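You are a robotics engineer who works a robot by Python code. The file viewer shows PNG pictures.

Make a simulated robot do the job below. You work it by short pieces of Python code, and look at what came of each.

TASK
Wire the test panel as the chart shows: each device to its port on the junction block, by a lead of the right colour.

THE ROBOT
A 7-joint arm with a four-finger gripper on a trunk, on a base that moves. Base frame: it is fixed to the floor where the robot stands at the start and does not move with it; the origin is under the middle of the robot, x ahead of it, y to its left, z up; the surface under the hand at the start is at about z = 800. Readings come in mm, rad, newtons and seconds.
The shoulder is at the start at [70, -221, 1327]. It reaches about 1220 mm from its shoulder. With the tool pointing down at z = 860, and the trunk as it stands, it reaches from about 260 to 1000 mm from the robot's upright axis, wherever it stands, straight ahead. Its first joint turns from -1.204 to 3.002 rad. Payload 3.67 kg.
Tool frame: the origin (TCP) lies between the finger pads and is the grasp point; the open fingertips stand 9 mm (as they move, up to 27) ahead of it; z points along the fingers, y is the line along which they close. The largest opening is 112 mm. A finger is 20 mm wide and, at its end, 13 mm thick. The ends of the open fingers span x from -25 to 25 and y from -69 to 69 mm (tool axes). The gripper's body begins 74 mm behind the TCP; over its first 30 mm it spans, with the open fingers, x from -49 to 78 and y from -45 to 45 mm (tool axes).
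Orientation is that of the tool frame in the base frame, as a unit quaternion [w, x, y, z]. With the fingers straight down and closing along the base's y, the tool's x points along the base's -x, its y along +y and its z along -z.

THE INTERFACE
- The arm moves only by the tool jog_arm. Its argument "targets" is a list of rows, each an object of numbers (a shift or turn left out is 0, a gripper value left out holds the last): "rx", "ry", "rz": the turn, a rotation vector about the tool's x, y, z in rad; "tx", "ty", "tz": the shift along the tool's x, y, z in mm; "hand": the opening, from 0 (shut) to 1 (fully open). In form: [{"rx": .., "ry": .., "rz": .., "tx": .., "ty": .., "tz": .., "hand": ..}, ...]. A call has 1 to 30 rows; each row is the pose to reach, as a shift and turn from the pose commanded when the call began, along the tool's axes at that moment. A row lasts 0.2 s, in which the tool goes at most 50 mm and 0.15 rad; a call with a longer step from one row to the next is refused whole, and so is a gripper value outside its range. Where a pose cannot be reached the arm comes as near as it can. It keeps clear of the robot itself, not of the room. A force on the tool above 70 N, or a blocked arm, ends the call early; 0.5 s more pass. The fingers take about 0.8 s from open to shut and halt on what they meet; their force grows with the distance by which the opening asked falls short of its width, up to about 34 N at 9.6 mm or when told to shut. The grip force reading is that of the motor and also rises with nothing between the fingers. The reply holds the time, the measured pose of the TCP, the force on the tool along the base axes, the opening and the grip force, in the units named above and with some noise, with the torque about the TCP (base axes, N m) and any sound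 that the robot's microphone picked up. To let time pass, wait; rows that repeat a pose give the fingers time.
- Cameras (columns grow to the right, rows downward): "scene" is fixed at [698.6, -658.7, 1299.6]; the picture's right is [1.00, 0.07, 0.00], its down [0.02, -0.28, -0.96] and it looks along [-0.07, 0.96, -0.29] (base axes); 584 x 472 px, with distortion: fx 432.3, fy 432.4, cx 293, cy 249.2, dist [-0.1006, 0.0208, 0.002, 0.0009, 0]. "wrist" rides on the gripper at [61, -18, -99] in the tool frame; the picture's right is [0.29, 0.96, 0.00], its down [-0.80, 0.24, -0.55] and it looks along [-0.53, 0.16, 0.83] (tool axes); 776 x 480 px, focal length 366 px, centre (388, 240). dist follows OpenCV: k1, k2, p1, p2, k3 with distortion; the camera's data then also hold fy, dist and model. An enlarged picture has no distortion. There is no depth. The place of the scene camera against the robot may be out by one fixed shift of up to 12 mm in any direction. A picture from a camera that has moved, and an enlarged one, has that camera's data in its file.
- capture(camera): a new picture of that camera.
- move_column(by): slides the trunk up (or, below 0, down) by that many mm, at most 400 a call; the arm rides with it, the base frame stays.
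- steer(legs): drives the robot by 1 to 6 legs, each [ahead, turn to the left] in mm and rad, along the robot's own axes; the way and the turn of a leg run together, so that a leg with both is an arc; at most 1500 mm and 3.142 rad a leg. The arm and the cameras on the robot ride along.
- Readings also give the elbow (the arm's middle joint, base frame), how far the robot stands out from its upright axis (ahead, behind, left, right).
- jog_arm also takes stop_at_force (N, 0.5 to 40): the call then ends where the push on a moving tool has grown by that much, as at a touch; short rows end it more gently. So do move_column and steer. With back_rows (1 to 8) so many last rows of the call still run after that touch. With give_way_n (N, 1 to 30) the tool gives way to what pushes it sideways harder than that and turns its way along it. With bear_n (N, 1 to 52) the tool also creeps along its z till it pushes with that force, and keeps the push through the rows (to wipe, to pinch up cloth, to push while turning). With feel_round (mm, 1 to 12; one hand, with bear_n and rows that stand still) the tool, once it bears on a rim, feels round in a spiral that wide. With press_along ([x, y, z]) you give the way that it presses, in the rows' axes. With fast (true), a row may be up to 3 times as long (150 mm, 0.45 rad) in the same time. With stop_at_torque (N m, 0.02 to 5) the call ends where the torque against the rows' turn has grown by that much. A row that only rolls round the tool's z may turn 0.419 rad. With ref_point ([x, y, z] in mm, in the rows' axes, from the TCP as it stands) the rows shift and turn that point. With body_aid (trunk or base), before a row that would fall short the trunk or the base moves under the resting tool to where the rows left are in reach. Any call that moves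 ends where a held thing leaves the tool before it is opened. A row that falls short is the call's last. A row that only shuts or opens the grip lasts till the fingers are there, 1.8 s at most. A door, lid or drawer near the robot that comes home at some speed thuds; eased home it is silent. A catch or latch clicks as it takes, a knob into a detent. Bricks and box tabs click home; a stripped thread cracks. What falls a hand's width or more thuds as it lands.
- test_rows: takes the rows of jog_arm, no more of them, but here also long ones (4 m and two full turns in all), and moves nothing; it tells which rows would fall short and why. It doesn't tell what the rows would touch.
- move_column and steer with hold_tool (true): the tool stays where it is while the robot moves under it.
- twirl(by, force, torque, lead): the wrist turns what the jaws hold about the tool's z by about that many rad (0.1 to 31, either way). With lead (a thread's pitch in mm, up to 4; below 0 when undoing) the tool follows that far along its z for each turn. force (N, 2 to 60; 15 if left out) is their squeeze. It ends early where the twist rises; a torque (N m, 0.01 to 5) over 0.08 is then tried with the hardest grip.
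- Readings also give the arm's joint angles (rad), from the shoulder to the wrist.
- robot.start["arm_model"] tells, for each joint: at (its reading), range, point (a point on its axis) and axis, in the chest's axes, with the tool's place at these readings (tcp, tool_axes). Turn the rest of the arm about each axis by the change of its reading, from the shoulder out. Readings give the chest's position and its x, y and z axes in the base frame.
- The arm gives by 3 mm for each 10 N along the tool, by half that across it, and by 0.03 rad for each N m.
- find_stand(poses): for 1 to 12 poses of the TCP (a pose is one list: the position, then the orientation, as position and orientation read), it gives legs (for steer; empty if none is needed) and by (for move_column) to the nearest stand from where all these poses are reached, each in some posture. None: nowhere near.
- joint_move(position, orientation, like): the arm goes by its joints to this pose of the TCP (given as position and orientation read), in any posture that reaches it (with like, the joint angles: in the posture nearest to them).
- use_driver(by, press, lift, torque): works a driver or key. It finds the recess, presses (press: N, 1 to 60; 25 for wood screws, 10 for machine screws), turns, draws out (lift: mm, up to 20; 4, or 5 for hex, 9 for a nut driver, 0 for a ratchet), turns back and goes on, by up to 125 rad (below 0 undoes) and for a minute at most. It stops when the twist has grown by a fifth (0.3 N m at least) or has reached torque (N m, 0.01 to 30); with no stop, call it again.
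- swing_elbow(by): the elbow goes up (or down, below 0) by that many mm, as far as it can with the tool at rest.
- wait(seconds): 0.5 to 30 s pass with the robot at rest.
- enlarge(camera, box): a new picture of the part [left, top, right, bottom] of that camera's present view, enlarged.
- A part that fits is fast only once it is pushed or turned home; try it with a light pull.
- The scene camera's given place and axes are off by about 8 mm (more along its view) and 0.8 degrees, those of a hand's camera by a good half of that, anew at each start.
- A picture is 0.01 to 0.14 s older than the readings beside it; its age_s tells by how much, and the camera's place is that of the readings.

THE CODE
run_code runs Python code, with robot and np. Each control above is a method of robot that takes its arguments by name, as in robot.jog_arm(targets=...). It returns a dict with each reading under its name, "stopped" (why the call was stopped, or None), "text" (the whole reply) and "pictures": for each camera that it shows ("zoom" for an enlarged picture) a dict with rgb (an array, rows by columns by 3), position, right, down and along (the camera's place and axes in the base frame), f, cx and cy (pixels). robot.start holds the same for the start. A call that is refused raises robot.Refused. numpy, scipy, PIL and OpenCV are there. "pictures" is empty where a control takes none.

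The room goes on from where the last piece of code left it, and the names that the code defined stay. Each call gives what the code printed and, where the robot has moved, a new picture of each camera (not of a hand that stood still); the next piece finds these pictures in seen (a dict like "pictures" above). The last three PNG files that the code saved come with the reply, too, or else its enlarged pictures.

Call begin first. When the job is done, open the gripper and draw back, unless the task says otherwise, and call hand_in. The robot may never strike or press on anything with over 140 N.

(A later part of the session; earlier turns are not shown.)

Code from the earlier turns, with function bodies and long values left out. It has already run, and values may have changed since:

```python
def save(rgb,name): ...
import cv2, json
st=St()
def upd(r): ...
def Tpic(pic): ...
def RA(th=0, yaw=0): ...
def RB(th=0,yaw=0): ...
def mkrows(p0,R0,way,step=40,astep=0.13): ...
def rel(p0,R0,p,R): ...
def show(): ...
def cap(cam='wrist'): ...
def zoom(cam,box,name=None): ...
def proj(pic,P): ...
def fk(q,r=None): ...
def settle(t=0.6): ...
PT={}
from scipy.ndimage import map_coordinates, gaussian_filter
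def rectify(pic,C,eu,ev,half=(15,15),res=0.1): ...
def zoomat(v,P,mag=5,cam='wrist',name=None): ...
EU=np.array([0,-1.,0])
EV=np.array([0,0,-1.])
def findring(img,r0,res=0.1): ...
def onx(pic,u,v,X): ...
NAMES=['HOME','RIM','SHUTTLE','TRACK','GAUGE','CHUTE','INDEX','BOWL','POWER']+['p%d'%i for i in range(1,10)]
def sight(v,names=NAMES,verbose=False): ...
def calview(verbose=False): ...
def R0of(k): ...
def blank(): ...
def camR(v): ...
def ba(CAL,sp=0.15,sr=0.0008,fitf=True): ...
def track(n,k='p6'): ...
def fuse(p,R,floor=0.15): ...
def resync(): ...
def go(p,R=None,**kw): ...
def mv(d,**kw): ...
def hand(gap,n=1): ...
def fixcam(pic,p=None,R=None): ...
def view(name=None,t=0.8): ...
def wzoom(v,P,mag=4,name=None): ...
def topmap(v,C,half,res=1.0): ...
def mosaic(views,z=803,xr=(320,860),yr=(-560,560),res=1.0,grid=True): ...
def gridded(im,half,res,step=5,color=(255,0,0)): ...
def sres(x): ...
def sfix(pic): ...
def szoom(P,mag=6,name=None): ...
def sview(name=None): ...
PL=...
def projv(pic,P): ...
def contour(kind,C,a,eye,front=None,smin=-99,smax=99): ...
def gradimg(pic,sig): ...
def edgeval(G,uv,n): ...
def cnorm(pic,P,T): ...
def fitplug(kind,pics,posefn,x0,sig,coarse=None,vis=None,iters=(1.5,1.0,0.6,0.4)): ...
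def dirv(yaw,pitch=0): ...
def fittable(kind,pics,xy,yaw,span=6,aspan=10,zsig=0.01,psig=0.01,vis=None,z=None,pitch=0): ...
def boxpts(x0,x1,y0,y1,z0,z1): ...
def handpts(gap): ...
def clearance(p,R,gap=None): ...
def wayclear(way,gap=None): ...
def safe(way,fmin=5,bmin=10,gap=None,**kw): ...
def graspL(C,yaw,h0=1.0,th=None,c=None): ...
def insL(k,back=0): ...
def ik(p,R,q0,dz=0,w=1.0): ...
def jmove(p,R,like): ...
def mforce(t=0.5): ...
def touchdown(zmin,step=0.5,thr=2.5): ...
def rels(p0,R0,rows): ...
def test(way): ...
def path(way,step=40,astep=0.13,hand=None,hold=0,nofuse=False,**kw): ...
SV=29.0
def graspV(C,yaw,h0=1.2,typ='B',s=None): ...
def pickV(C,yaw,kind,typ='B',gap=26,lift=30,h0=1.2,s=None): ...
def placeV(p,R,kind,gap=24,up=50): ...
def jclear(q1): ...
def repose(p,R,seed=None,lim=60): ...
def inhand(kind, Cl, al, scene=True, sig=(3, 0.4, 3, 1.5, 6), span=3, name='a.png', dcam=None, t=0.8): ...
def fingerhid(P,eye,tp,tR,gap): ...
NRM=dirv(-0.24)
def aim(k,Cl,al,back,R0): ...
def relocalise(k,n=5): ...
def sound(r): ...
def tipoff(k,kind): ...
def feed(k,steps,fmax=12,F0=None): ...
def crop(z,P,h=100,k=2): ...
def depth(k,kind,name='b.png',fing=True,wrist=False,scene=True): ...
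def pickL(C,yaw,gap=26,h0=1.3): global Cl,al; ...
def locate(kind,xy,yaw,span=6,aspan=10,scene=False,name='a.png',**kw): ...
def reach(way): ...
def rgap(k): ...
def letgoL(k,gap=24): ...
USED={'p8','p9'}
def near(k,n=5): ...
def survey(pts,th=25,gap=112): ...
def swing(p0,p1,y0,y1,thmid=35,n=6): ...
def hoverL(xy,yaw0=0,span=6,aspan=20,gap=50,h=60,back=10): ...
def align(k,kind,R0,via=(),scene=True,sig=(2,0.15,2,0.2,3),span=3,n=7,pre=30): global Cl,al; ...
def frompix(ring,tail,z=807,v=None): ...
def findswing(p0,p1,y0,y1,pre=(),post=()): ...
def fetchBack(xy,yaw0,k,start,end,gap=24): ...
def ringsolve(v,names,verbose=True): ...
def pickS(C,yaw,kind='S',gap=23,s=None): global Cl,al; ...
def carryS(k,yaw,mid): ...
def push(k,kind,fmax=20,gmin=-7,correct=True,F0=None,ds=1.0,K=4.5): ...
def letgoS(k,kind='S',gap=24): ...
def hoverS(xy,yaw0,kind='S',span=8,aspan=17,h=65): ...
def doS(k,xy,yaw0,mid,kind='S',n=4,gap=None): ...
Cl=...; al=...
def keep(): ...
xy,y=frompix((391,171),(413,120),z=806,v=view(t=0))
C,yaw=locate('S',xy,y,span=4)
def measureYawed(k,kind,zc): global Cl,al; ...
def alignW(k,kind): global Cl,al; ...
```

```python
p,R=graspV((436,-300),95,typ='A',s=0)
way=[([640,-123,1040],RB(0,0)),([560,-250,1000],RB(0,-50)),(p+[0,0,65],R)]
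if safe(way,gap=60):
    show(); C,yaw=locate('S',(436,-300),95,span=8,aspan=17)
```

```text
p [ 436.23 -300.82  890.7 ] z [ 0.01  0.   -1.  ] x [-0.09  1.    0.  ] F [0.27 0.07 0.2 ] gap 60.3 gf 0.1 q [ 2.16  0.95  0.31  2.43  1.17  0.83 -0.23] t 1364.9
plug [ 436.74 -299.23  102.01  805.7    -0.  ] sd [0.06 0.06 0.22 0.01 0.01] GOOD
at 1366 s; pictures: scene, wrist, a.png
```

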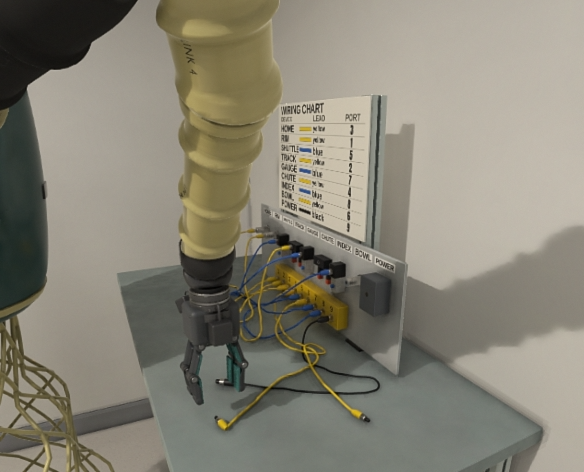

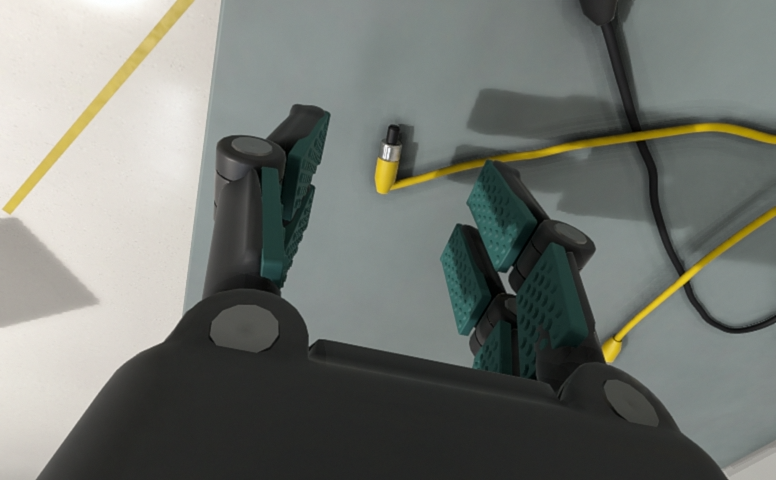

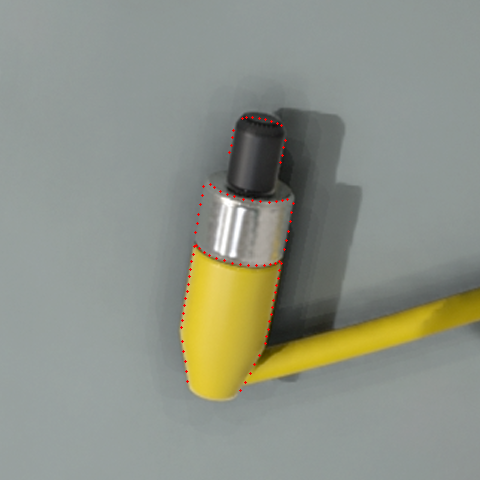

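```python
if st.good and pickV(C,yaw,'S',typ='A',gap=20,s=-8,lift=4):
    tail=C-31*dirv(yaw); h=st.cp[2]
    way=[(np.r_[(tail+39*dirv(a))[:2],h],RA(0,a)) for a in np.linspace(yaw,222,9)[1:]]
    way+=[(way[-1][0]+10*dirv(215),RA(0,217))]
    if safe(way,step=10,astep=0.1,fmin=0,stop_at_force=5):
        Cg=st.cp-8*dirv(217); mv([0,0,-3.7],nofuse=True,step=2); hand(22,3); settle(0.5); mv([0,0,65],step=15); hand(60,3)
        p,R=graspV(Cg,-143)
        if safe([(st.cp+[15,10,0],RB(0,-50)),(p+[0,0,65],R)]): show(); C,yaw=locate('S',Cg[:2],-143,span=8,aspan=20)
```

```text
down F [-0.48  0.6  -0.01] [ 0.5  -0.41  5.05]
pressing on something
at 1370 s; pictures: scene, wrist
```

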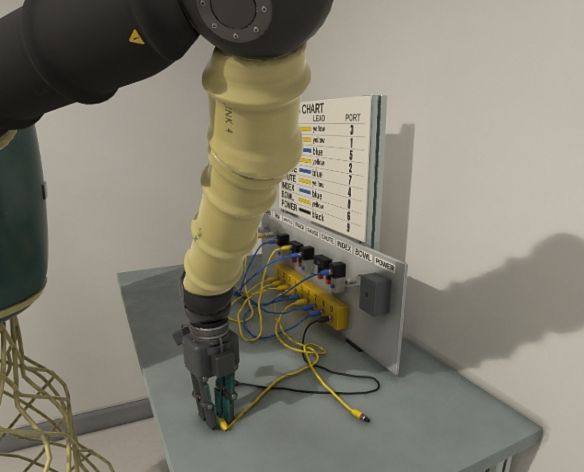

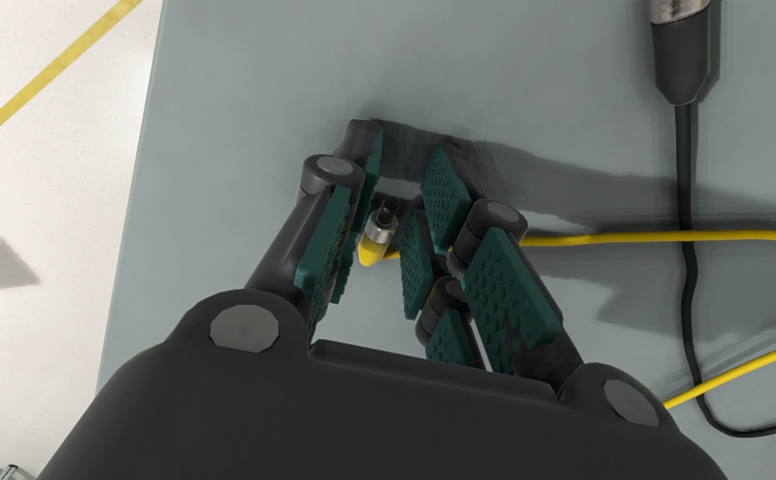

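```python
mv([0,0,1.5],nofuse=True); F=mforce(); print(F)
if F[2]<2.5:
    hand(0); print(mforce(),st.gap); mv([0,0,4],nofuse=True,step=2)
    tail=C-31*dirv(yaw); h=st.cp[2]
    way=[(np.r_[(tail+39*dirv(a))[:2],h],RA(0,a)) for a in np.linspace(yaw,222,9)[1:]]
    way+=[(way[-1][0]+10*dirv(215),RA(0,217))]
    if abs(st.gap-11.7)<1 and safe(way,step=10,astep=0.1,fmin=0,stop_at_force=5):
        Cg=st.cp-8*dirv(217); mv([0,0,-3.7],nofuse=True,step=2); hand(22,3); settle(0.5); mv([0,0,65],step=15); hand(60,3)
        p,R=graspV(Cg,-143)
        if safe([(st.cp+[15,10,0],RB(0,-50)),(p+[0,0,65],R)]): show(); C,yaw=locate('S',Cg[:2],-143,span=8,aspan=20)
```

```text
[0.68 0.04 2.32]
[0.57 0.12 1.11] 11.4
p [ 434.83 -338.46  892.2 ] z [-0.01  0.   -1.  ] x [ 0.8  0.6 -0. ] F [ 0.62 -0.13  0.3 ] gap 60.3 gf 0.1 q [2.25 1.03 0.22 2.41 1.22 0.84 0.63] t 1389.2
plug [ 412.15 -354.6  -137.47  805.7     0.  ] sd [0.06 0.06 0.23 0.01 0.01] GOOD
at 1390 s; pictures: scene, wrist, a.png
```

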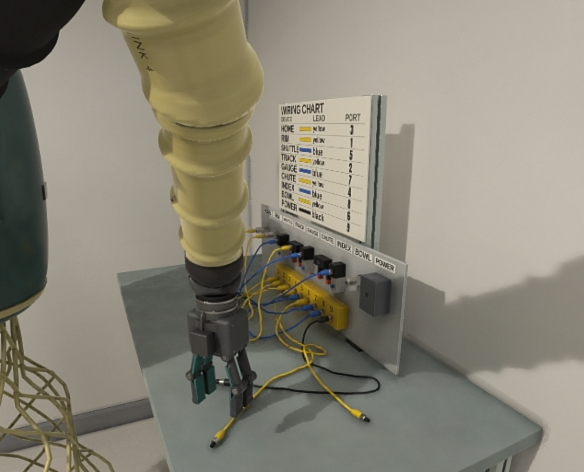

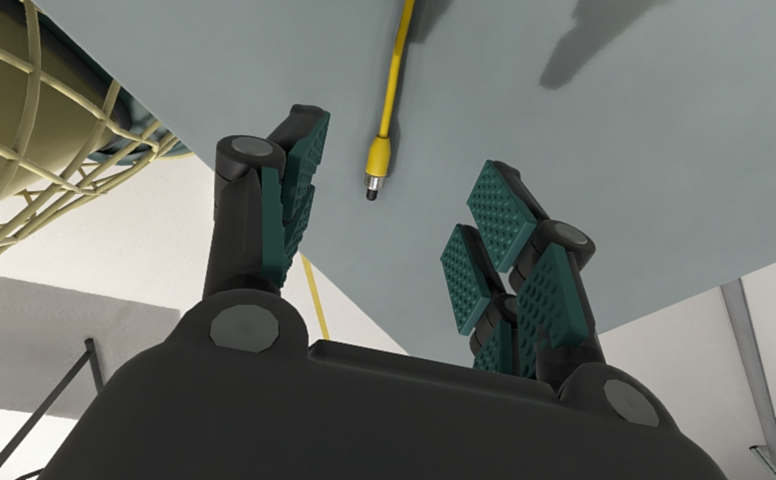

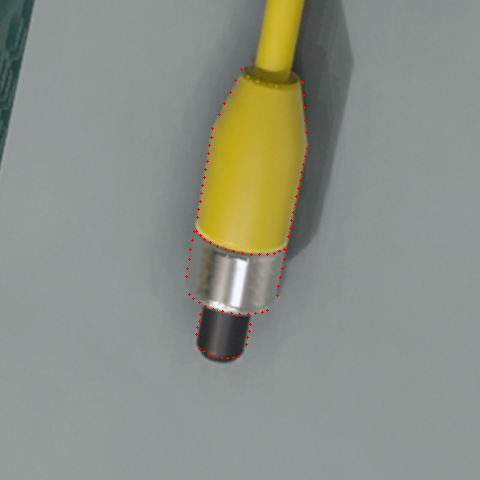

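```python
SV=30.0
if pickS(C,yaw,gap=22) and carryS('CHUTE',yaw,[580,-200,1000]):
    if measureYawed('CHUTE','S',22.0): alignW('CHUTE','S')
z=szoom([680,-100,900],3,'b.png')
```

```text
down F [ 0.14 -0.13 -0.53] [-0.41  0.43 -0.22]
gap 11.9 gf 33.6 F [-0.32  0.29  0.  ]
lifted [-0.25 -0.25 -0.25] 11.9
p [ 665.28  -46.7  1000.9 ] z [-0.01 -0.   -1.  ] x [-1.   -0.    0.01] F [-0.55 -0.15 -0.2 ] gap 11.9 gf 33.8 q [ 1.97  0.48  0.91  1.94  1.77  1.03 -1.85] t 1415.7
  pose corr [0. 0. 0. 0. 0. 0.] sd [1.  1.  1.  1.5 1.5 1.5] n 0
inhand d(along,left,up,yaw,pitch) [ 0.97  0.41  0.35 -0.15  1.89] sd [0.1  0.07 0.12 0.21 0.66]
in hand [-30.97   0.41  21.65] [-1.   -0.   -0.03]
  pose corr [0. 0. 0. 0. 0. 0.] sd [1.  1.  1.  1.5 1.5 1.5] n 0
inhand d(along,left,up,yaw,pitch) [-0.36  0.   -0.   -0.07 -0.22] sd [0.12 0.06 0.05 0.17 0.38]
Cl [-30.6    0.41  21.66] tip off [-6.05  0.12  0.01] axis [ 1.   -0.01 -0.  ]
at 1422 s; pictures: scene, wrist, c.png, a.png, b.png
```

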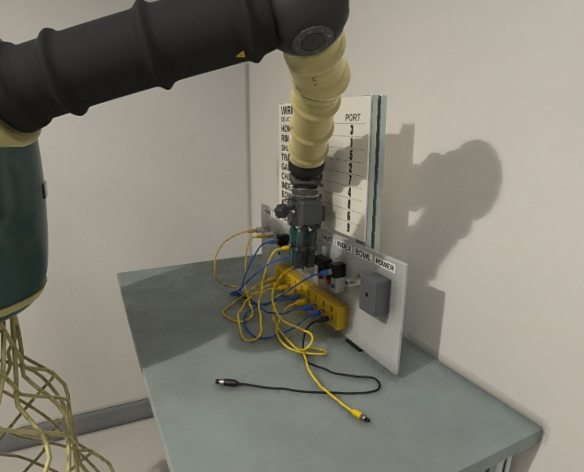

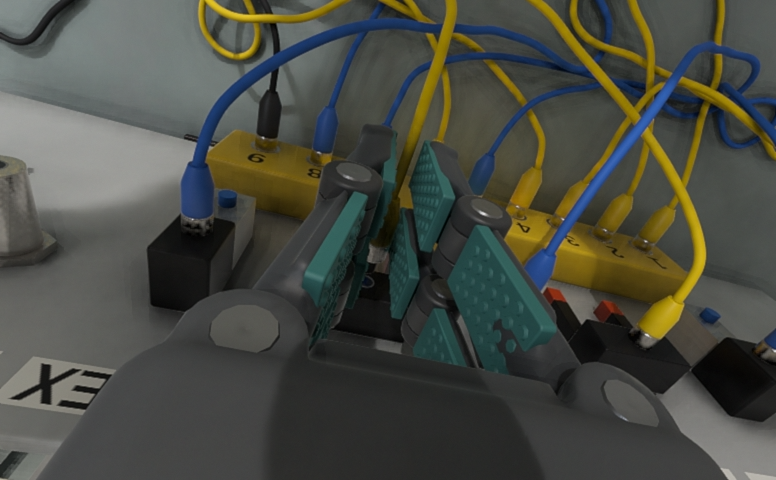

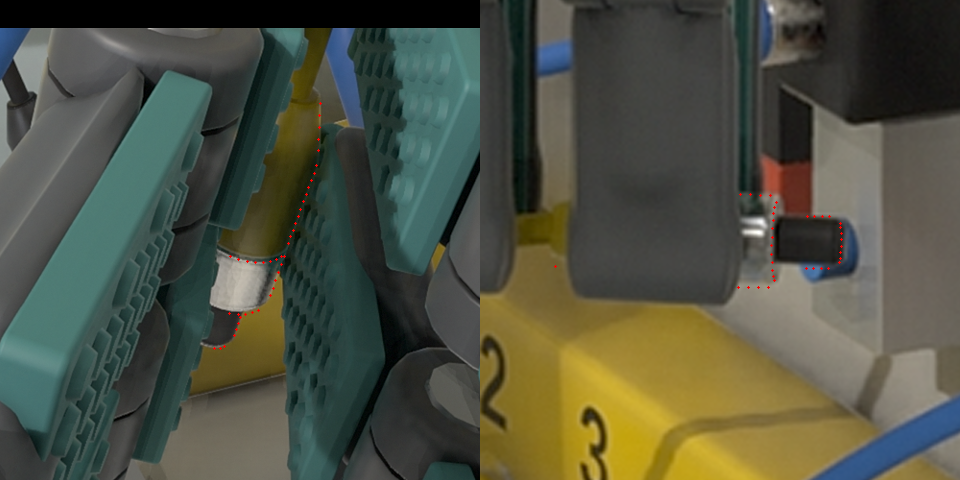

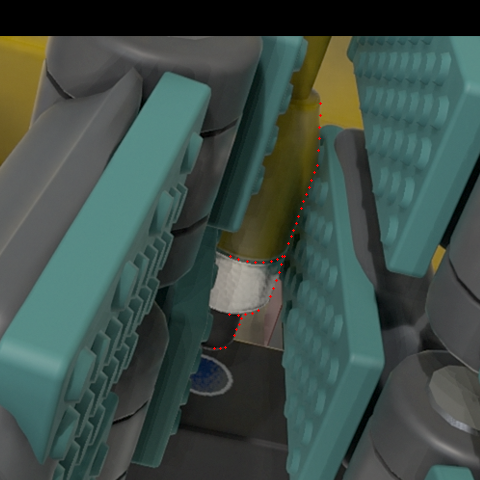

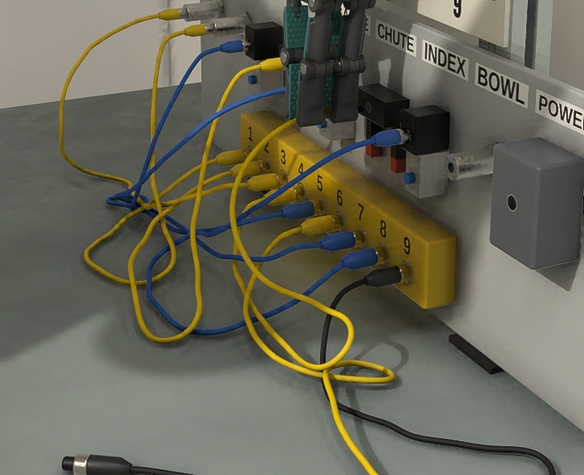

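```python
def partialring(k,name='b.png'):
    v=view(t=0); z=wzoom(v,PT[k],5); res=0.05; im=rectify(z,PT[k],EU,EV,half=(9,9),res=res); g=gaussian_filter(im.astype(float).mean(2),2.0)
    r0=R0of(k)+0.35; ang=np.linspace(0,2*np.pi,90,endpoint=False); c0=(np.array(im.shape[1::-1])-1)/2; best=(-1e9,None)
    def samp(c,r): return map_coordinates(g,[c0[1]+(c[1]+r*np.sin(ang))/res,c0[0]+(c[0]+r*np.cos(ang))/res],order=1,mode='nearest')
    for a in np.arange(-3.5,3.5,0.1):
        for b in np.arange(-4,4,0.1):
            m=samp((a,b),r0); s=np.clip(np.minimum(m-samp((a,b),r0-0.7),m-samp((a,b),r0+0.7)),0,25).sum()
            if s>best[0]: best=(s,np.array([a,b]))
    c=best[1]; o=np.clip(im*1.6,0,255).astype(np.uint8)
    for t in ang[::3]: cv2.circle(o,(int(c0[0]+(c[0]+r0*np.cos(t))/res),int(c0[1]+(c[1]+r0*np.sin(t))/res)),1,(255,0,0),-1)
    save(o,name); print('ring offset (right,down)',c,'score',best[0]); return c,v
c,v=partialring('CHUTE')
rd=[]
for i in range(4): mv([0,0,0],nofuse=True); settle(0.5); rd.append(st.p-st.cp)
print('reading minus tracked',np.array(rd),np.mean(rd,0))
```

```text
ring offset (right,down) [-0.8 -0.9] score 1297.4023914213826
reading minus tracked [[1.14 0.45 0.69]
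 [1.14 0.45 0.69]
 [1.14 0.45 0.69]
 [1.14 0.45 0.69]] [1.14 0.45 0.69]
at 1425 s; pictures: scene, wrist, b.png
```

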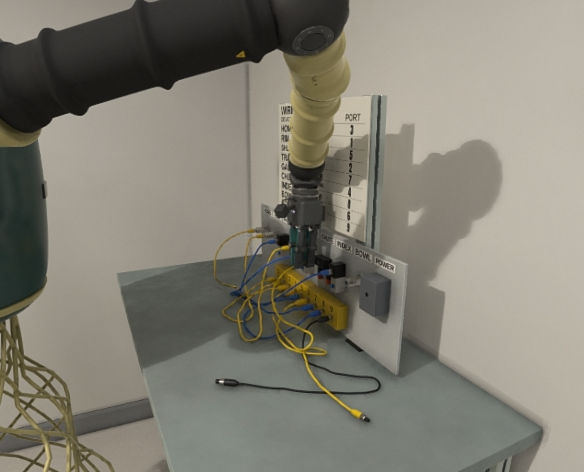

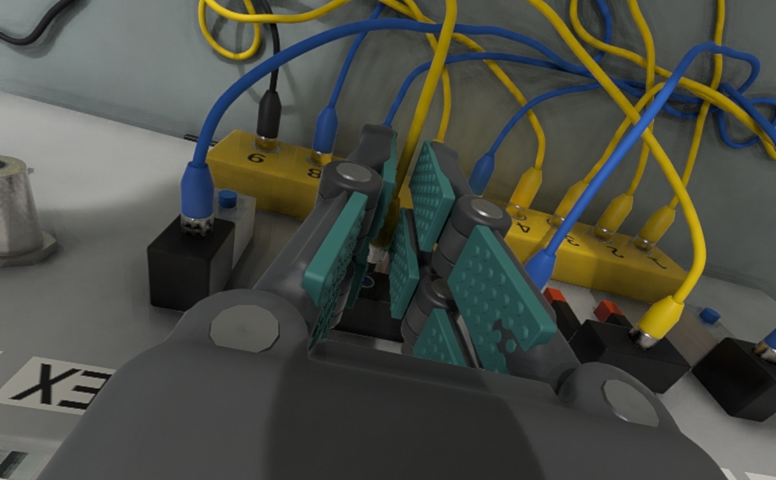

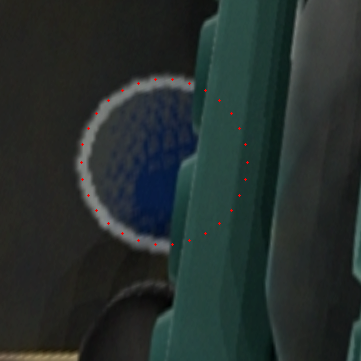

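```python
st.cp=st.cp+np.array([-0.4,-0.7,-0.3])
if push('CHUTE','S',fmax=17):
    letgoS('CHUTE')
    p,R=graspV((669,-410),-80)
    if safe([([660,-60,1050],RB(0,0)),([640,-330,1030],RB(0,-50)),(p+[0,0,65],R)],gap=60): show()
```

```text
9.2:(0.1,0.5,0.2) 8.2:(-0.2,0.1,-0.5) 7.2:(-0.3,1.1,0.4) 6.2:(-2.5,0.6,0.6) 5.2:(-3.3,-0.1,0.8) 4.2:(-5.4,0.2,1.2) 3.2:(-5.3,0.6,0.9) 2.2:(-6.4,0.3,0.7) 1.2:(-7.9,1.0,1.0) 0.2:(-9.2,-1.0,0.9) -0.8:(-10.2,-1.2,0.9) -1.8:(-11.7,-0.3,0.8) -2.8:(-8.9,-1.2,0.3) -3.8:(-8.6,-0.5,0.4)['heard: snap'] -4.6:(-10.6,-0.5,0.1) -2.6:(-4.9,-0.6,-0.2) -0.6:(-1.0,0.7,-0.1) 0.6:(1.9,0.3,0.3) 1.1:(4.9,-1.0,0.8) -0.9:(0.0,0.7,1.6) -2.5:(-4.0,0.1,1.2) -3.1:(-7.0,0.4,1.4) -2.3:(-4.4,0.5,0.7)
SNAPPED, pull 4.9
CHUTE true gap [-0.42  0.71 -0.08 -0.29 -1.51] sd [0.08 0.08 0.14 0.27 0.49]
p [ 662.98 -380.69  892.6 ] z [-0. -0. -1.] x [-0.17  0.98 -0.  ] F [-0.35 -0.61 -0.3 ] gap 60.3 gf 0.0 q [ 1.99  0.94  0.6   1.9   1.63  0.92 -0.93] t 1455.7
at 1456 s; pictures: scene, wrist, b.png
```

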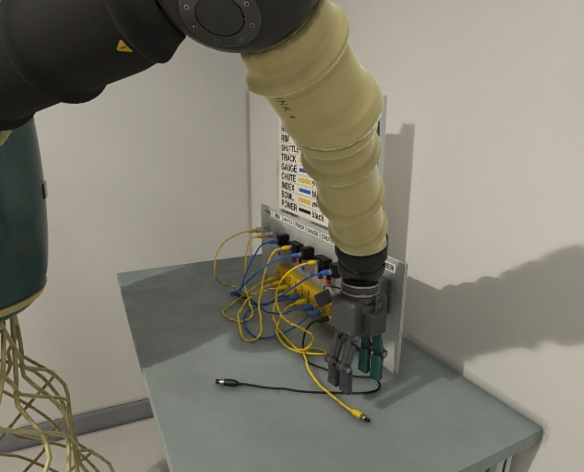

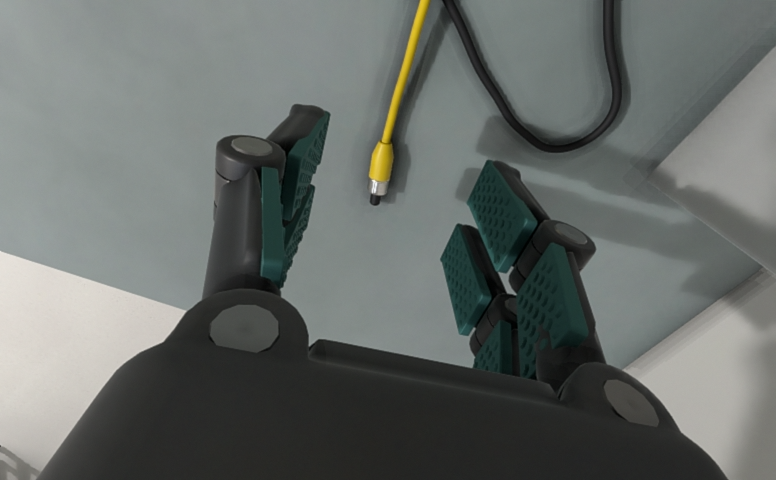

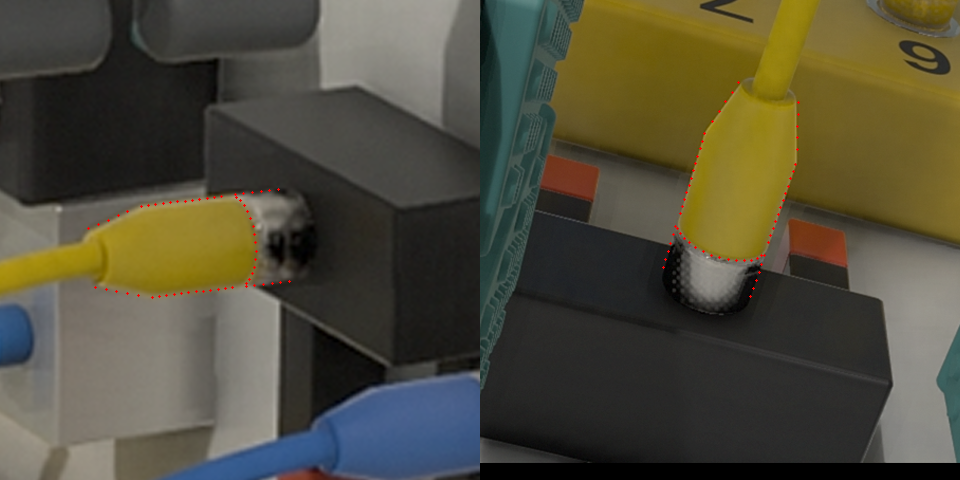

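```python
xy,y=frompix((377,193),(386,142),z=806); print(xy,y)
C,yaw=locate('S',xy,y,span=4)
if st.good and pickS(C,yaw,gap=22) and carryS('BOWL',yaw,[640,-300,980]):
    if measureYawed('BOWL','S',22.0): alignW('BOWL','S')
z=szoom([680,-150,900],3,'b.png')
```

```text
[ 670.54 -411.45] -73.2566484591159
plug [ 669.85 -410.42  -73.43  805.7     0.  ] sd [0.07 0.06 0.23 0.01 0.01] GOOD
down F [ 0.22 -0.08 -0.22] [-0.25 -0.5  -0.09]
gap 11.5 gf 34.0 F [ 0.32 -0.07  0.09]
lifted [ 0.18  0.06 -0.65] 11.5
p [ 664.72 -197.87 1002.  ] z [-0. -0. -1.] x [-1. -0.  0.] F [-0.66  0.26  0.  ] gap 11.5 gf 34.1 q [ 2.03  0.74  0.81  2.    1.73  1.05 -2.05] t 1474.6
  pose corr [0. 0. 0. 0. 0. 0.] sd [1.  1.  1.  1.5 1.5 1.5] n 0
inhand d(along,left,up,yaw,pitch) [ 0.73 -0.41  1.31  1.59  3.86] sd [0.09 0.13 0.13 0.45 0.72]
in hand [-30.73  -0.41  20.69] [-1.    0.03 -0.07]
  ring POWER [-0.61  0.05] 5.16 0.06 True
  pose corr [-0.08 -0.55  0.16 -0.05 -0.01 -0.06] sd [0.58 0.33 0.78 1.49 1.5  1.49] n 1
inhand d(along,left,up,yaw,pitch) [-0.06 -0.76 -0.   -0.05 -0.04] sd [0.14 0.09 0.05 0.2  0.3 ]
Cl [-30.66  -1.17  20.7 ] tip off [-6.03 -1.29  0.13] axis [ 1.   -0.01 -0.  ]
at 1481 s; pictures: scene, wrist, c.png, a.png, b.png
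```

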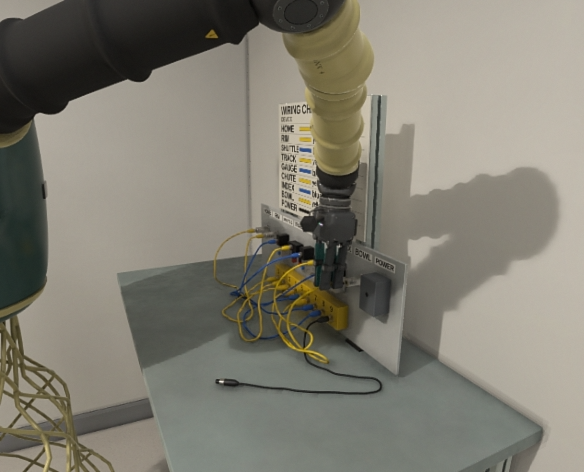

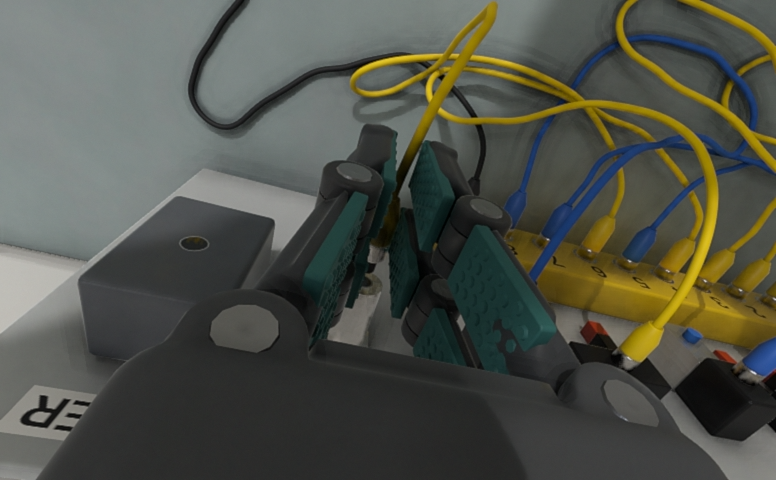

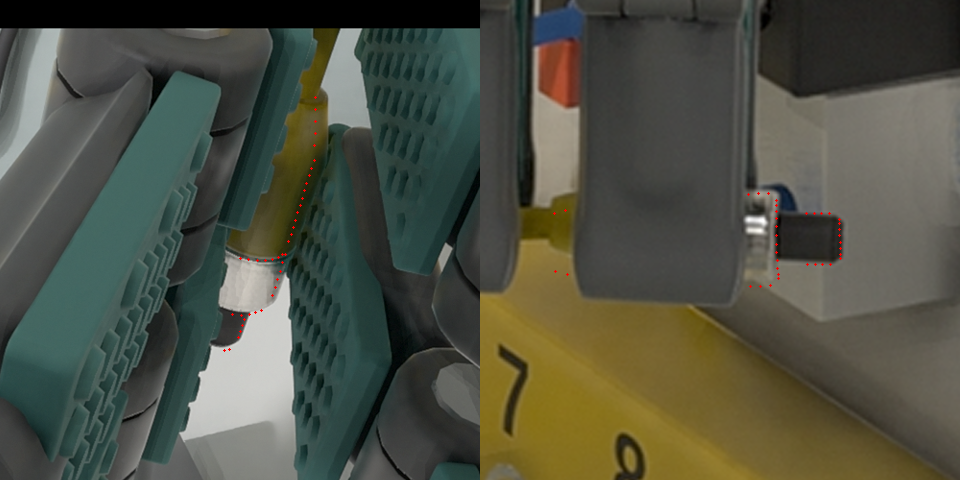

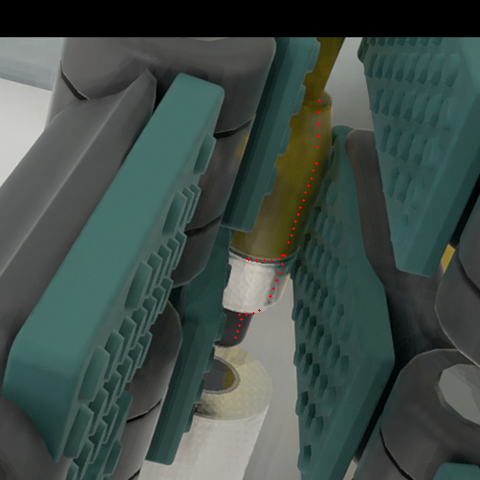

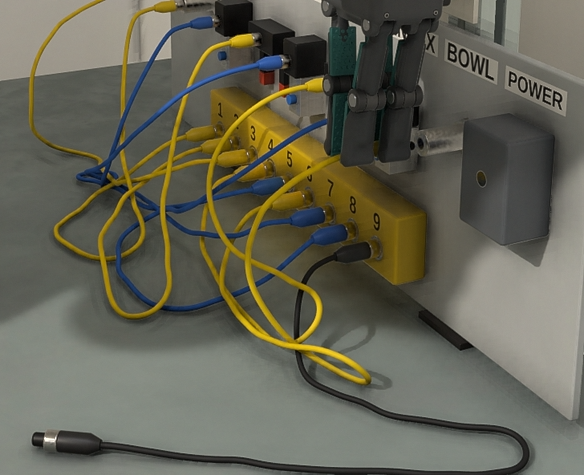

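```python
def inhand(kind,Cl,al,scene=True,sig=(3,0.4,3,1.5,6),span=3,name='a.png',t=0.8):
    Cl=Cl.copy(); Cl[1]=0.3; al=al.copy(); al[1]=0; al/=np.linalg.norm(al)
    v=view(t=t); tp,tR=v['tp'],v['tR']; C0=tp+tR@Cl; a0=tR@al; u=tR[:,1]; w=np.cross(a0,u); w/=np.linalg.norm(w); w*=np.sign(w[2]); u=np.cross(w,a0)
    pics=[wzoom(v,C0-4*a0,3.5)]
    if scene: pics.append(szoom(C0))
    def pf(x):
        a=a0+np.radians(x[3])*u+np.radians(x[4])*w; return C0+x[0]*a0+x[1]*u+x[2]*w,a/np.linalg.norm(a)
    vis=lambda j,P,S: ~fingerhid(P,pics[j]['position'],tp,tR,st.gap)
    co=[np.array([a,0,c,0,0]) for a in np.arange(-span,span+.1,0.5) for c in (np.arange(-span,span+.1,0.5) if scene else [0])]
    x,C,a,ims,sd=fitplug(kind,pics,pf,np.zeros(5),sig,coarse=co,vis=vis,iters=(0.8,0.6,0.4,0.4)); save(np.hstack(ims),name)
    print('inhand d(along,left,up,yaw,pitch)',x,'sd',sd)
    return tR.T@(C-tp),tR.T@a
if measureYawed('BOWL','S',22.0): alignW('BOWL','S'); c,v=partialring('BOWL')
```

```text
pose corr [0. 0. 0. 0. 0. 0.] sd [1.  1.  1.  1.5 1.5 1.5] n 0
inhand d(along,left,up,yaw,pitch) [ 0.36  0.    0.94 -0.08  0.22] sd [0.08 0.07 0.11 0.18 0.46]
in hand [-30.36   0.3   21.06] [-1. -0. -0.]
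  ring POWER [0.05 0.41] 5.16 0.07 True
  pose corr [ 0.19 -0.05  0.17 -0.03 -0.03  0.03] sd [0.62 0.33 0.75 1.49 1.5  1.49] n 1
inhand d(along,left,up,yaw,pitch) [-0.34 -0.06 -0.   -0.07 -0.04] sd [0.11 0.06 0.05 0.17 0.29]
Cl [-30.02   0.24  21.06] tip off [-6.02  0.03  0.02] axis [ 1.   -0.01 -0.  ]
ring offset (right,down) [ 1.5 -3.6] score 359.483484457701
at 1487 s; pictures: scene, wrist, c.png, a.png, b.png
```

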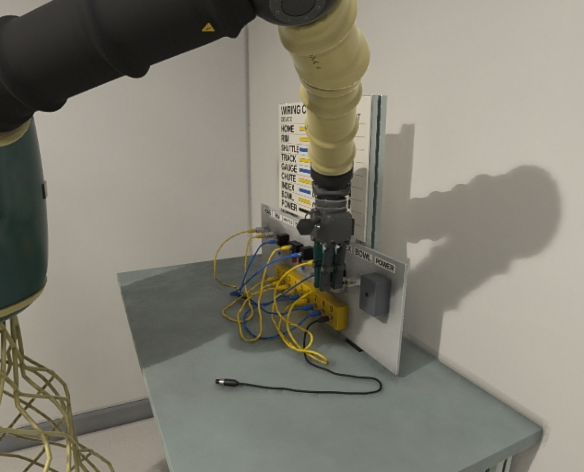

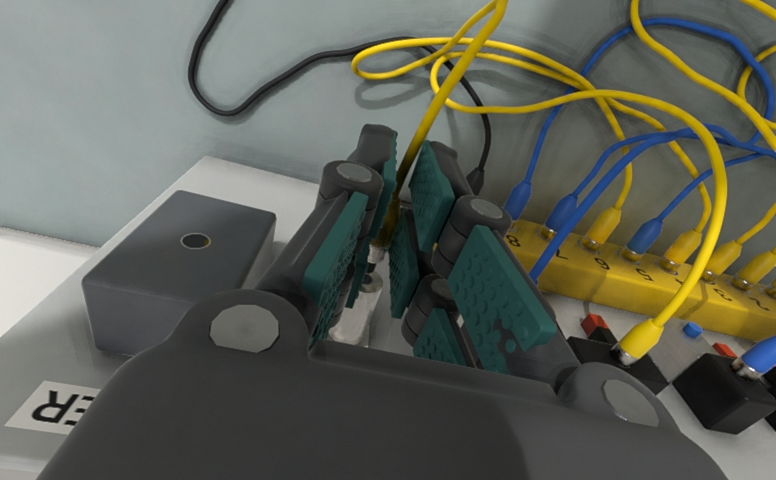

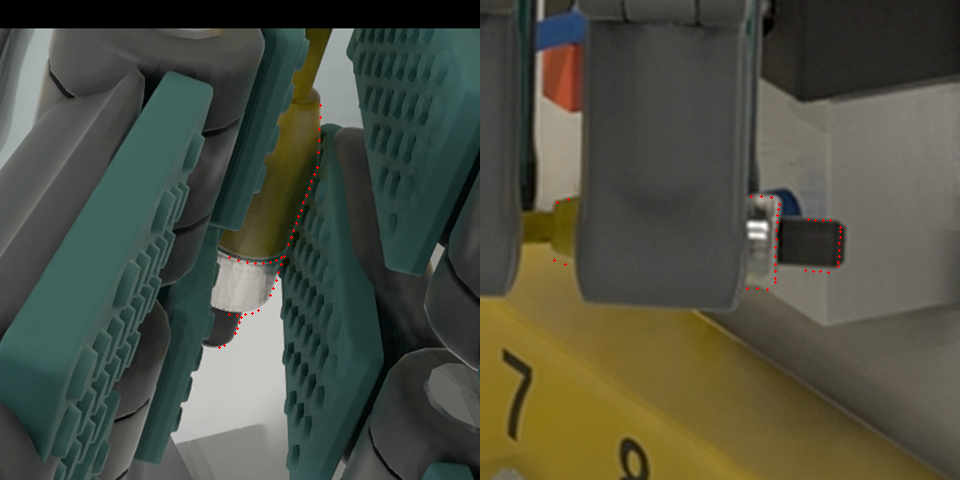

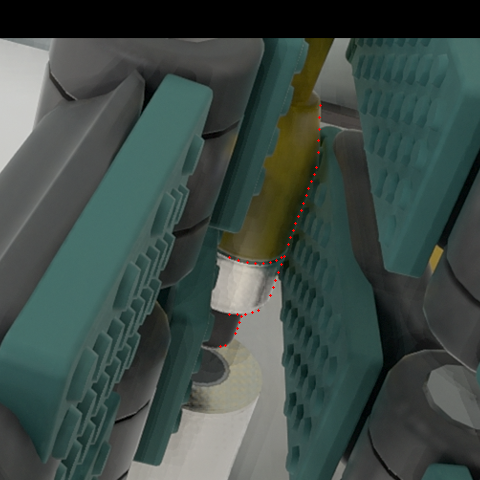

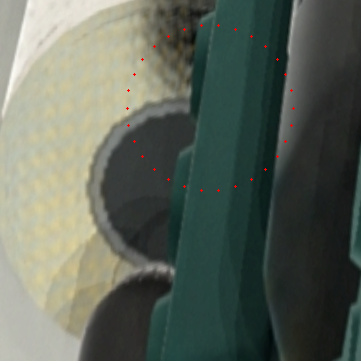

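```python
if push('BOWL','S',fmax=17):
    letgoS('BOWL')
    res=hoverS((473,-190),-210,kind='L')
```

```text
9.2:(-0.4,0.6,-0.0) 8.2:(-0.6,-0.2,1.1) 7.2:(-1.6,-0.5,1.1) 6.2:(-3.0,-0.1,1.2) 5.2:(-3.6,-0.0,1.1) 4.2:(-4.7,-0.5,0.8) 3.2:(-6.9,0.4,0.8) 2.2:(-6.9,-1.6,1.6) 1.2:(-8.2,-1.6,1.3) 0.2:(-9.7,-1.3,1.7) -0.8:(-10.8,-1.1,1.6) -1.8:(-9.2,-2.2,1.8) -2.8:(-9.6,-1.5,-0.3)['heard: snap'] -3.6:(-9.5,-1.1,-0.2) -1.6:(-5.6,-0.4,1.2) 0.4:(1.5,-0.2,-1.5) 1.0:(4.4,-1.0,-1.6) -1.0:(-2.8,-0.5,-1.4) -1.9:(-5.5,-0.6,-1.1) -2.4:(-5.6,-0.5,-0.8) -1.6:(-5.6,-0.4,-1.2)
SNAPPED, pull 4.4
BOWL true gap [ 0.19 -0.03 -0.24  0.64 -1.14] sd [0.08 0.05 0.13 0.22 0.44]
p [ 498.82 -204.62  892.8 ] z [-0. -0. -1.] x [ 0.86 -0.5  -0.  ] F [-0.34 -0.38 -0.5 ] gap 60.3 gf 0.1 q [2.06 0.66 0.48 2.32 1.32 0.75 2.08] t 1521.4
plug [ 474.73 -190.38 -214.42  806.9     0.  ] sd [0.06 0.06 0.18 0.01 0.01] GOOD
at 1522 s; pictures: scene, wrist, b.png, a.png
```

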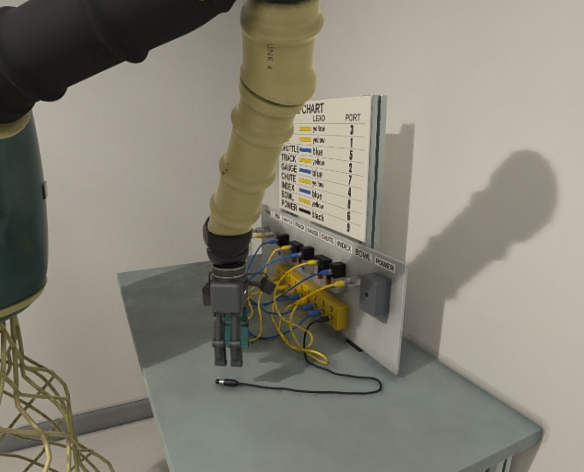

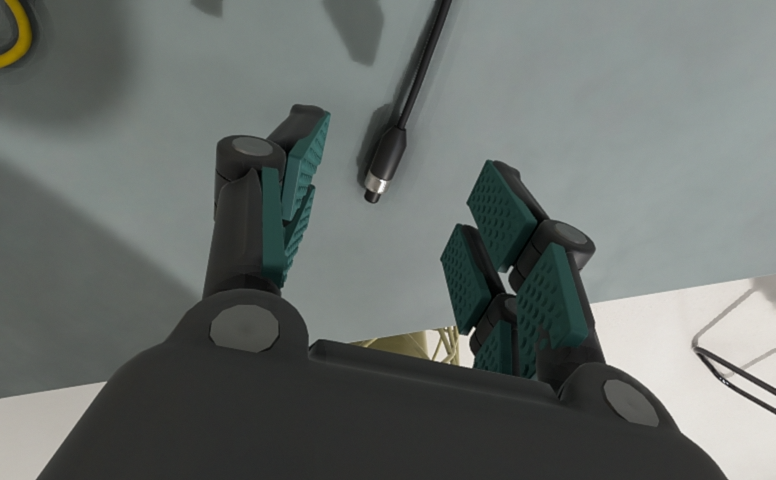

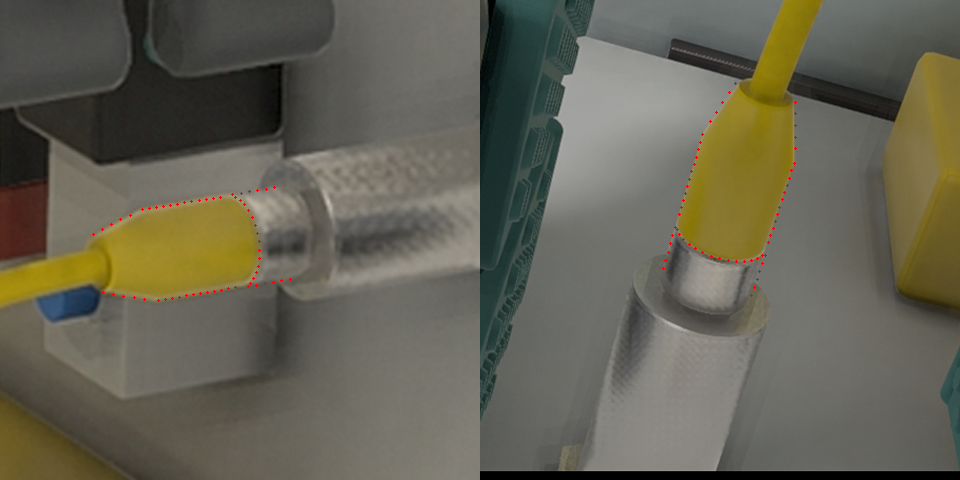

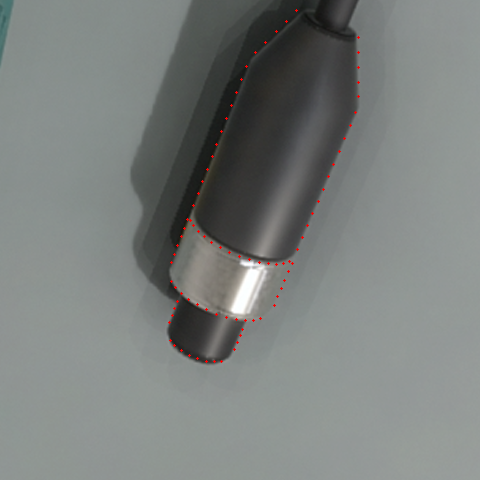

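```python
SV=34.0
C,yaw=res
if st.good and pickS(C,yaw,'L',gap=25) and carryS('POWER',yaw,[580,-310,990]):
    if measureYawed('POWER','L',20.9): alignW('POWER','L'); c,v=partialring('POWER')
```

```text
down F [ 0.3   0.07 -0.18] [-0.02  0.24  0.45]
gap 14.2 gf 33.6 F [ 0.19 -0.02 -0.09]
lifted [-0.02  0.   -0.3 ] 14.2
p [ 664.11 -273.73 1003.  ] z [ 0. -0. -1.] x [-1.   -0.01 -0.  ] F [-0.15 -0.26 -1.2 ] gap 14.2 gf 34.1 q [ 2.11  0.84  0.71  2.    1.73  1.03 -2.18] t 1545.3
  pose corr [0. 0. 0. 0. 0. 0.] sd [1.  1.  1.  1.5 1.5 1.5] n 0
inhand d(along,left,up,yaw,pitch) [ 1.1  -0.01  0.74  0.08 -0.11] sd [0.06 0.06 0.09 0.16 0.29]
in hand [-35.1    0.29  20.16] [-1.  0.  0.]
  pose corr [0. 0. 0. 0. 0. 0.] sd [1.  1.  1.  1.5 1.5 1.5] n 0
inhand d(along,left,up,yaw,pitch) [-0.19 -0.06 -0.    0.13  0.11] sd [0.11 0.07 0.05 0.18 0.3 ]
Cl [-34.92   0.24  20.16] tip off [-6.23 -0.04  0.06] axis [ 1. -0.  0.]
ring offset (right,down) [-0.2 -0.4] score 1058.0366666130485
at 1552 s; pictures: scene, wrist, c.png, a.png, b.png
```

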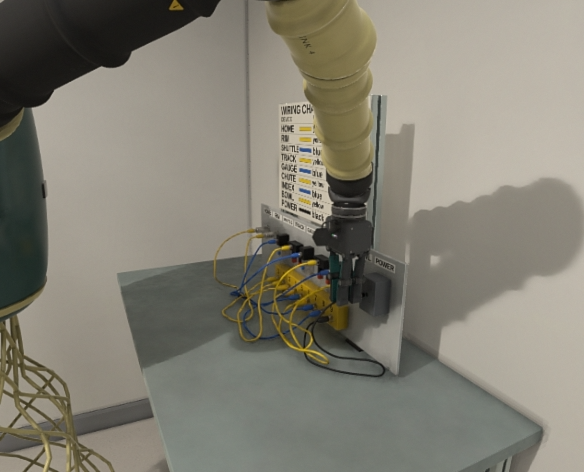

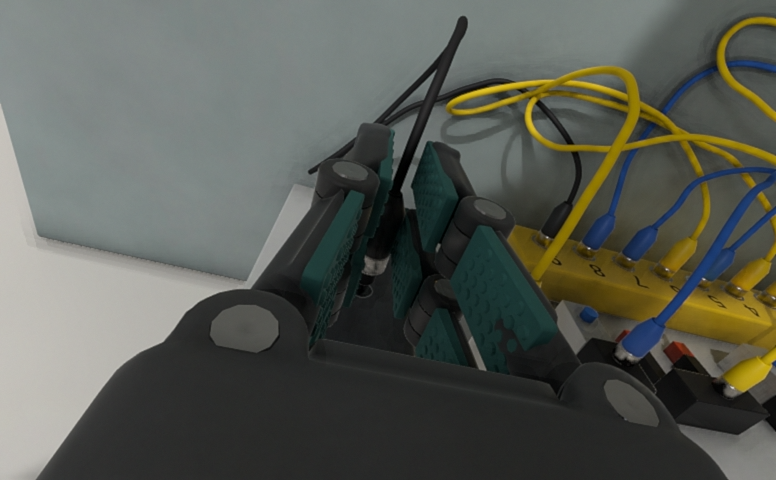

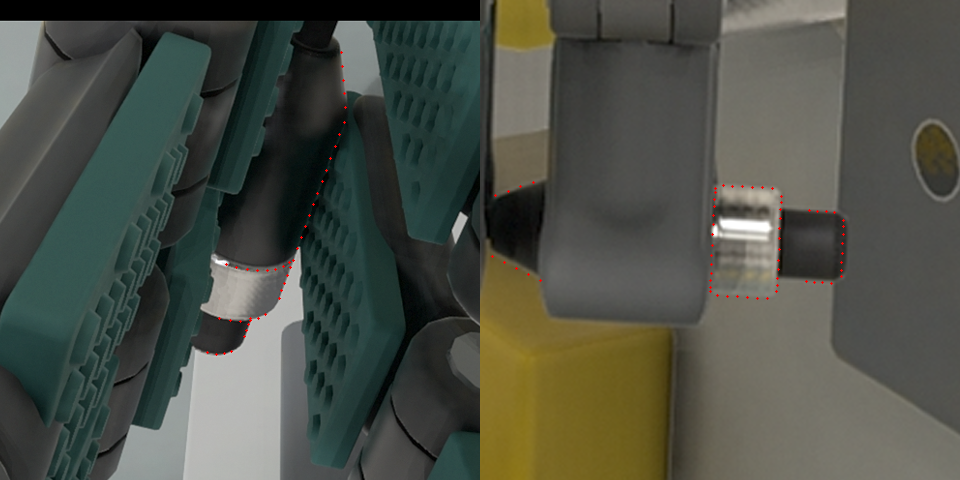

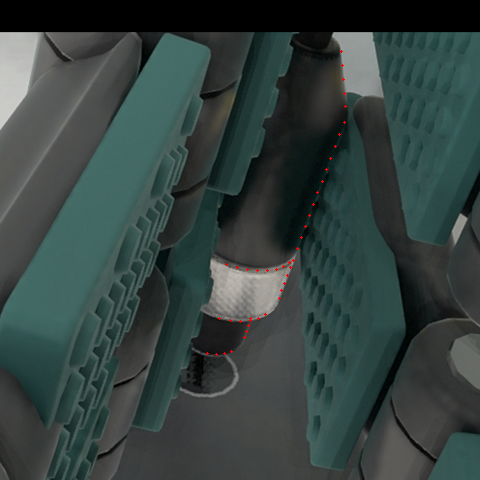

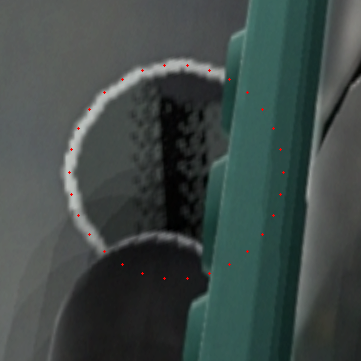

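```python
st.cp=st.cp+np.array([0,-0.2,-0.2])
if push('POWER','L',fmax=18):
    letgoS('POWER','L',gap=26)
    safe([([620,-270,1060],RB(0,0)),([560,-100,1100],RB(0,-90)),([560,100,1130],RA(0,0)),([520,250,1150],RA(0,0))],gap=112); settle(2); show()
    tiles=[]
    for k in NAMES:
        x,ims=depth(k,'L' if R0of(k)>4 else 'S',name=None,fing=False)
        t=cv2.resize(ims[0][100:380,40:460],(360,240)); cv2.putText(t,k,(4,18),0,0.6,(255,255,255),2); tiles.append(t)
    save(np.vstack([np.hstack(tiles[i:i+3]) for i in range(0,9,3)]),'a.png')
    save(np.vstack([np.hstack(tiles[i:i+3]) for i in range(9,18,3)]),'b.png')
    z=szoom([710,0,900],2.3,'c.png')
```

```text
9.2:(-0.4,0.2,-0.2) 8.2:(-0.3,-0.2,-1.1) 7.2:(-1.3,0.1,0.2) 6.2:(-3.0,0.5,-1.3) 5.2:(-3.9,0.9,-1.4) 4.2:(-5.2,0.3,0.3) 3.2:(-6.5,-0.3,0.9) 2.2:(-7.5,0.5,-0.8) 1.2:(-10.1,0.2,0.7) 0.2:(-11.5,0.1,1.1) -0.8:(-11.9,0.0,1.4) -1.8:(-9.1,0.7,0.9) -2.8:(-9.4,-0.6,1.1)['heard: snap'] -3.6:(-9.2,-1.0,1.2) -1.6:(-6.0,-0.9,0.6) 0.4:(3.9,0.3,-1.6) -1.6:(2.0,0.3,0.5) -3.6:(-3.0,-0.3,0.3) -4.5:(-6.1,-0.0,1.8) -3.7:(-5.2,-0.2,1.4)
SNAPPED, pull 3.9
POWER true gap [-0.9   0.07 -1.34 -0.55 -2.44] sd [0.09 0.08 0.14 0.26 0.4 ]
p [ 521.1   250.97 1151.1 ] z [-0. -0. -1.] x [ 1.  0. -0.] F [0.1  0.17 0.7 ] gap 111.7 gf 0.0 q [ 2.41 -0.14  0.97  1.86  2.43  0.85  1.38] t 1587.6
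HOME true gap [-0.07  0.   -0.02 -0.   -0.59] sd [0.17 0.05 0.16 0.3  0.56]
RIM true gap [-0.31  0.    0.08  0.02  0.99] sd [0.16 0.05 0.18 0.3  0.61]
SHUTTLE true gap [-0.42  0.    0.11  0.02  0.42] sd [0.16 0.05 0.15 0.3  0.55]
TRACK true gap [-0.28 -0.   -0.05  0.01  0.1 ] sd [0.15 0.05 0.14 0.3  0.48]
GAUGE true gap [-0.18  0.    0.07  0.01  0.08] sd [0.15 0.05 0.13 0.3  0.47]
CHUTE true gap [-0.13  0.    0.06 -0.01 -1.81] sd [0.15 0.05 0.14 0.3  0.49]
INDEX true gap [-0.02 -0.   -0.09  0.   -0.39] sd [0.14 0.05 0.13 0.3  0.45]
BOWL true gap [ 0.22  0.   -0.05  0.01 -0.6 ] sd [0.14 0.05 0.13 0.3  0.45]
POWER true gap [-0.03  0.    0.03  0.14 -0.05] sd [0.16 0.05 0.13 0.34 0.41]
p1 true gap [ 0.01 -0.   -0.14  0.03  0.42] sd [0.17 0.05 0.16 0.3  0.45]
p2 true gap [ 0.05  0.   -0.01  0.03  0.43] sd [0.17 0.05 0.15 0.3  0.45]
p3 true gap [ 0.33 -0.   -0.5  -0.01 -1.88] sd [0.16 0.05 0.18 0.3  0.51]
p4 true gap [-0.22 -0.   -0.39  0.02  0.42] sd [0.15 0.05 0.17 0.3  0.46]
p5 true gap [-0.17 -0.   -0.3   0.02 -0.51] sd [0.16 0.05 0.16 0.3  0.45]
p6 true gap [0.21 0.   0.12 0.03 0.61] sd [0.15 0.05 0.14 0.3  0.42]
p7 true gap [-0.18  0.   -0.01  0.03 -0.5 ] sd [0.15 0.05 0.14 0.3  0.4 ]
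p8 true gap [-0.19  0.   -0.05  0.06  1.02] sd [0.15 0.05 0.13 0.31 0.4 ]
p9 true gap [-0.17  0.    0.03  0.05 -0.44] sd [0.15 0.05 0.13 0.3  0.43]
at 1588 s; pictures: scene, wrist, a.png, b.png, c.png
```

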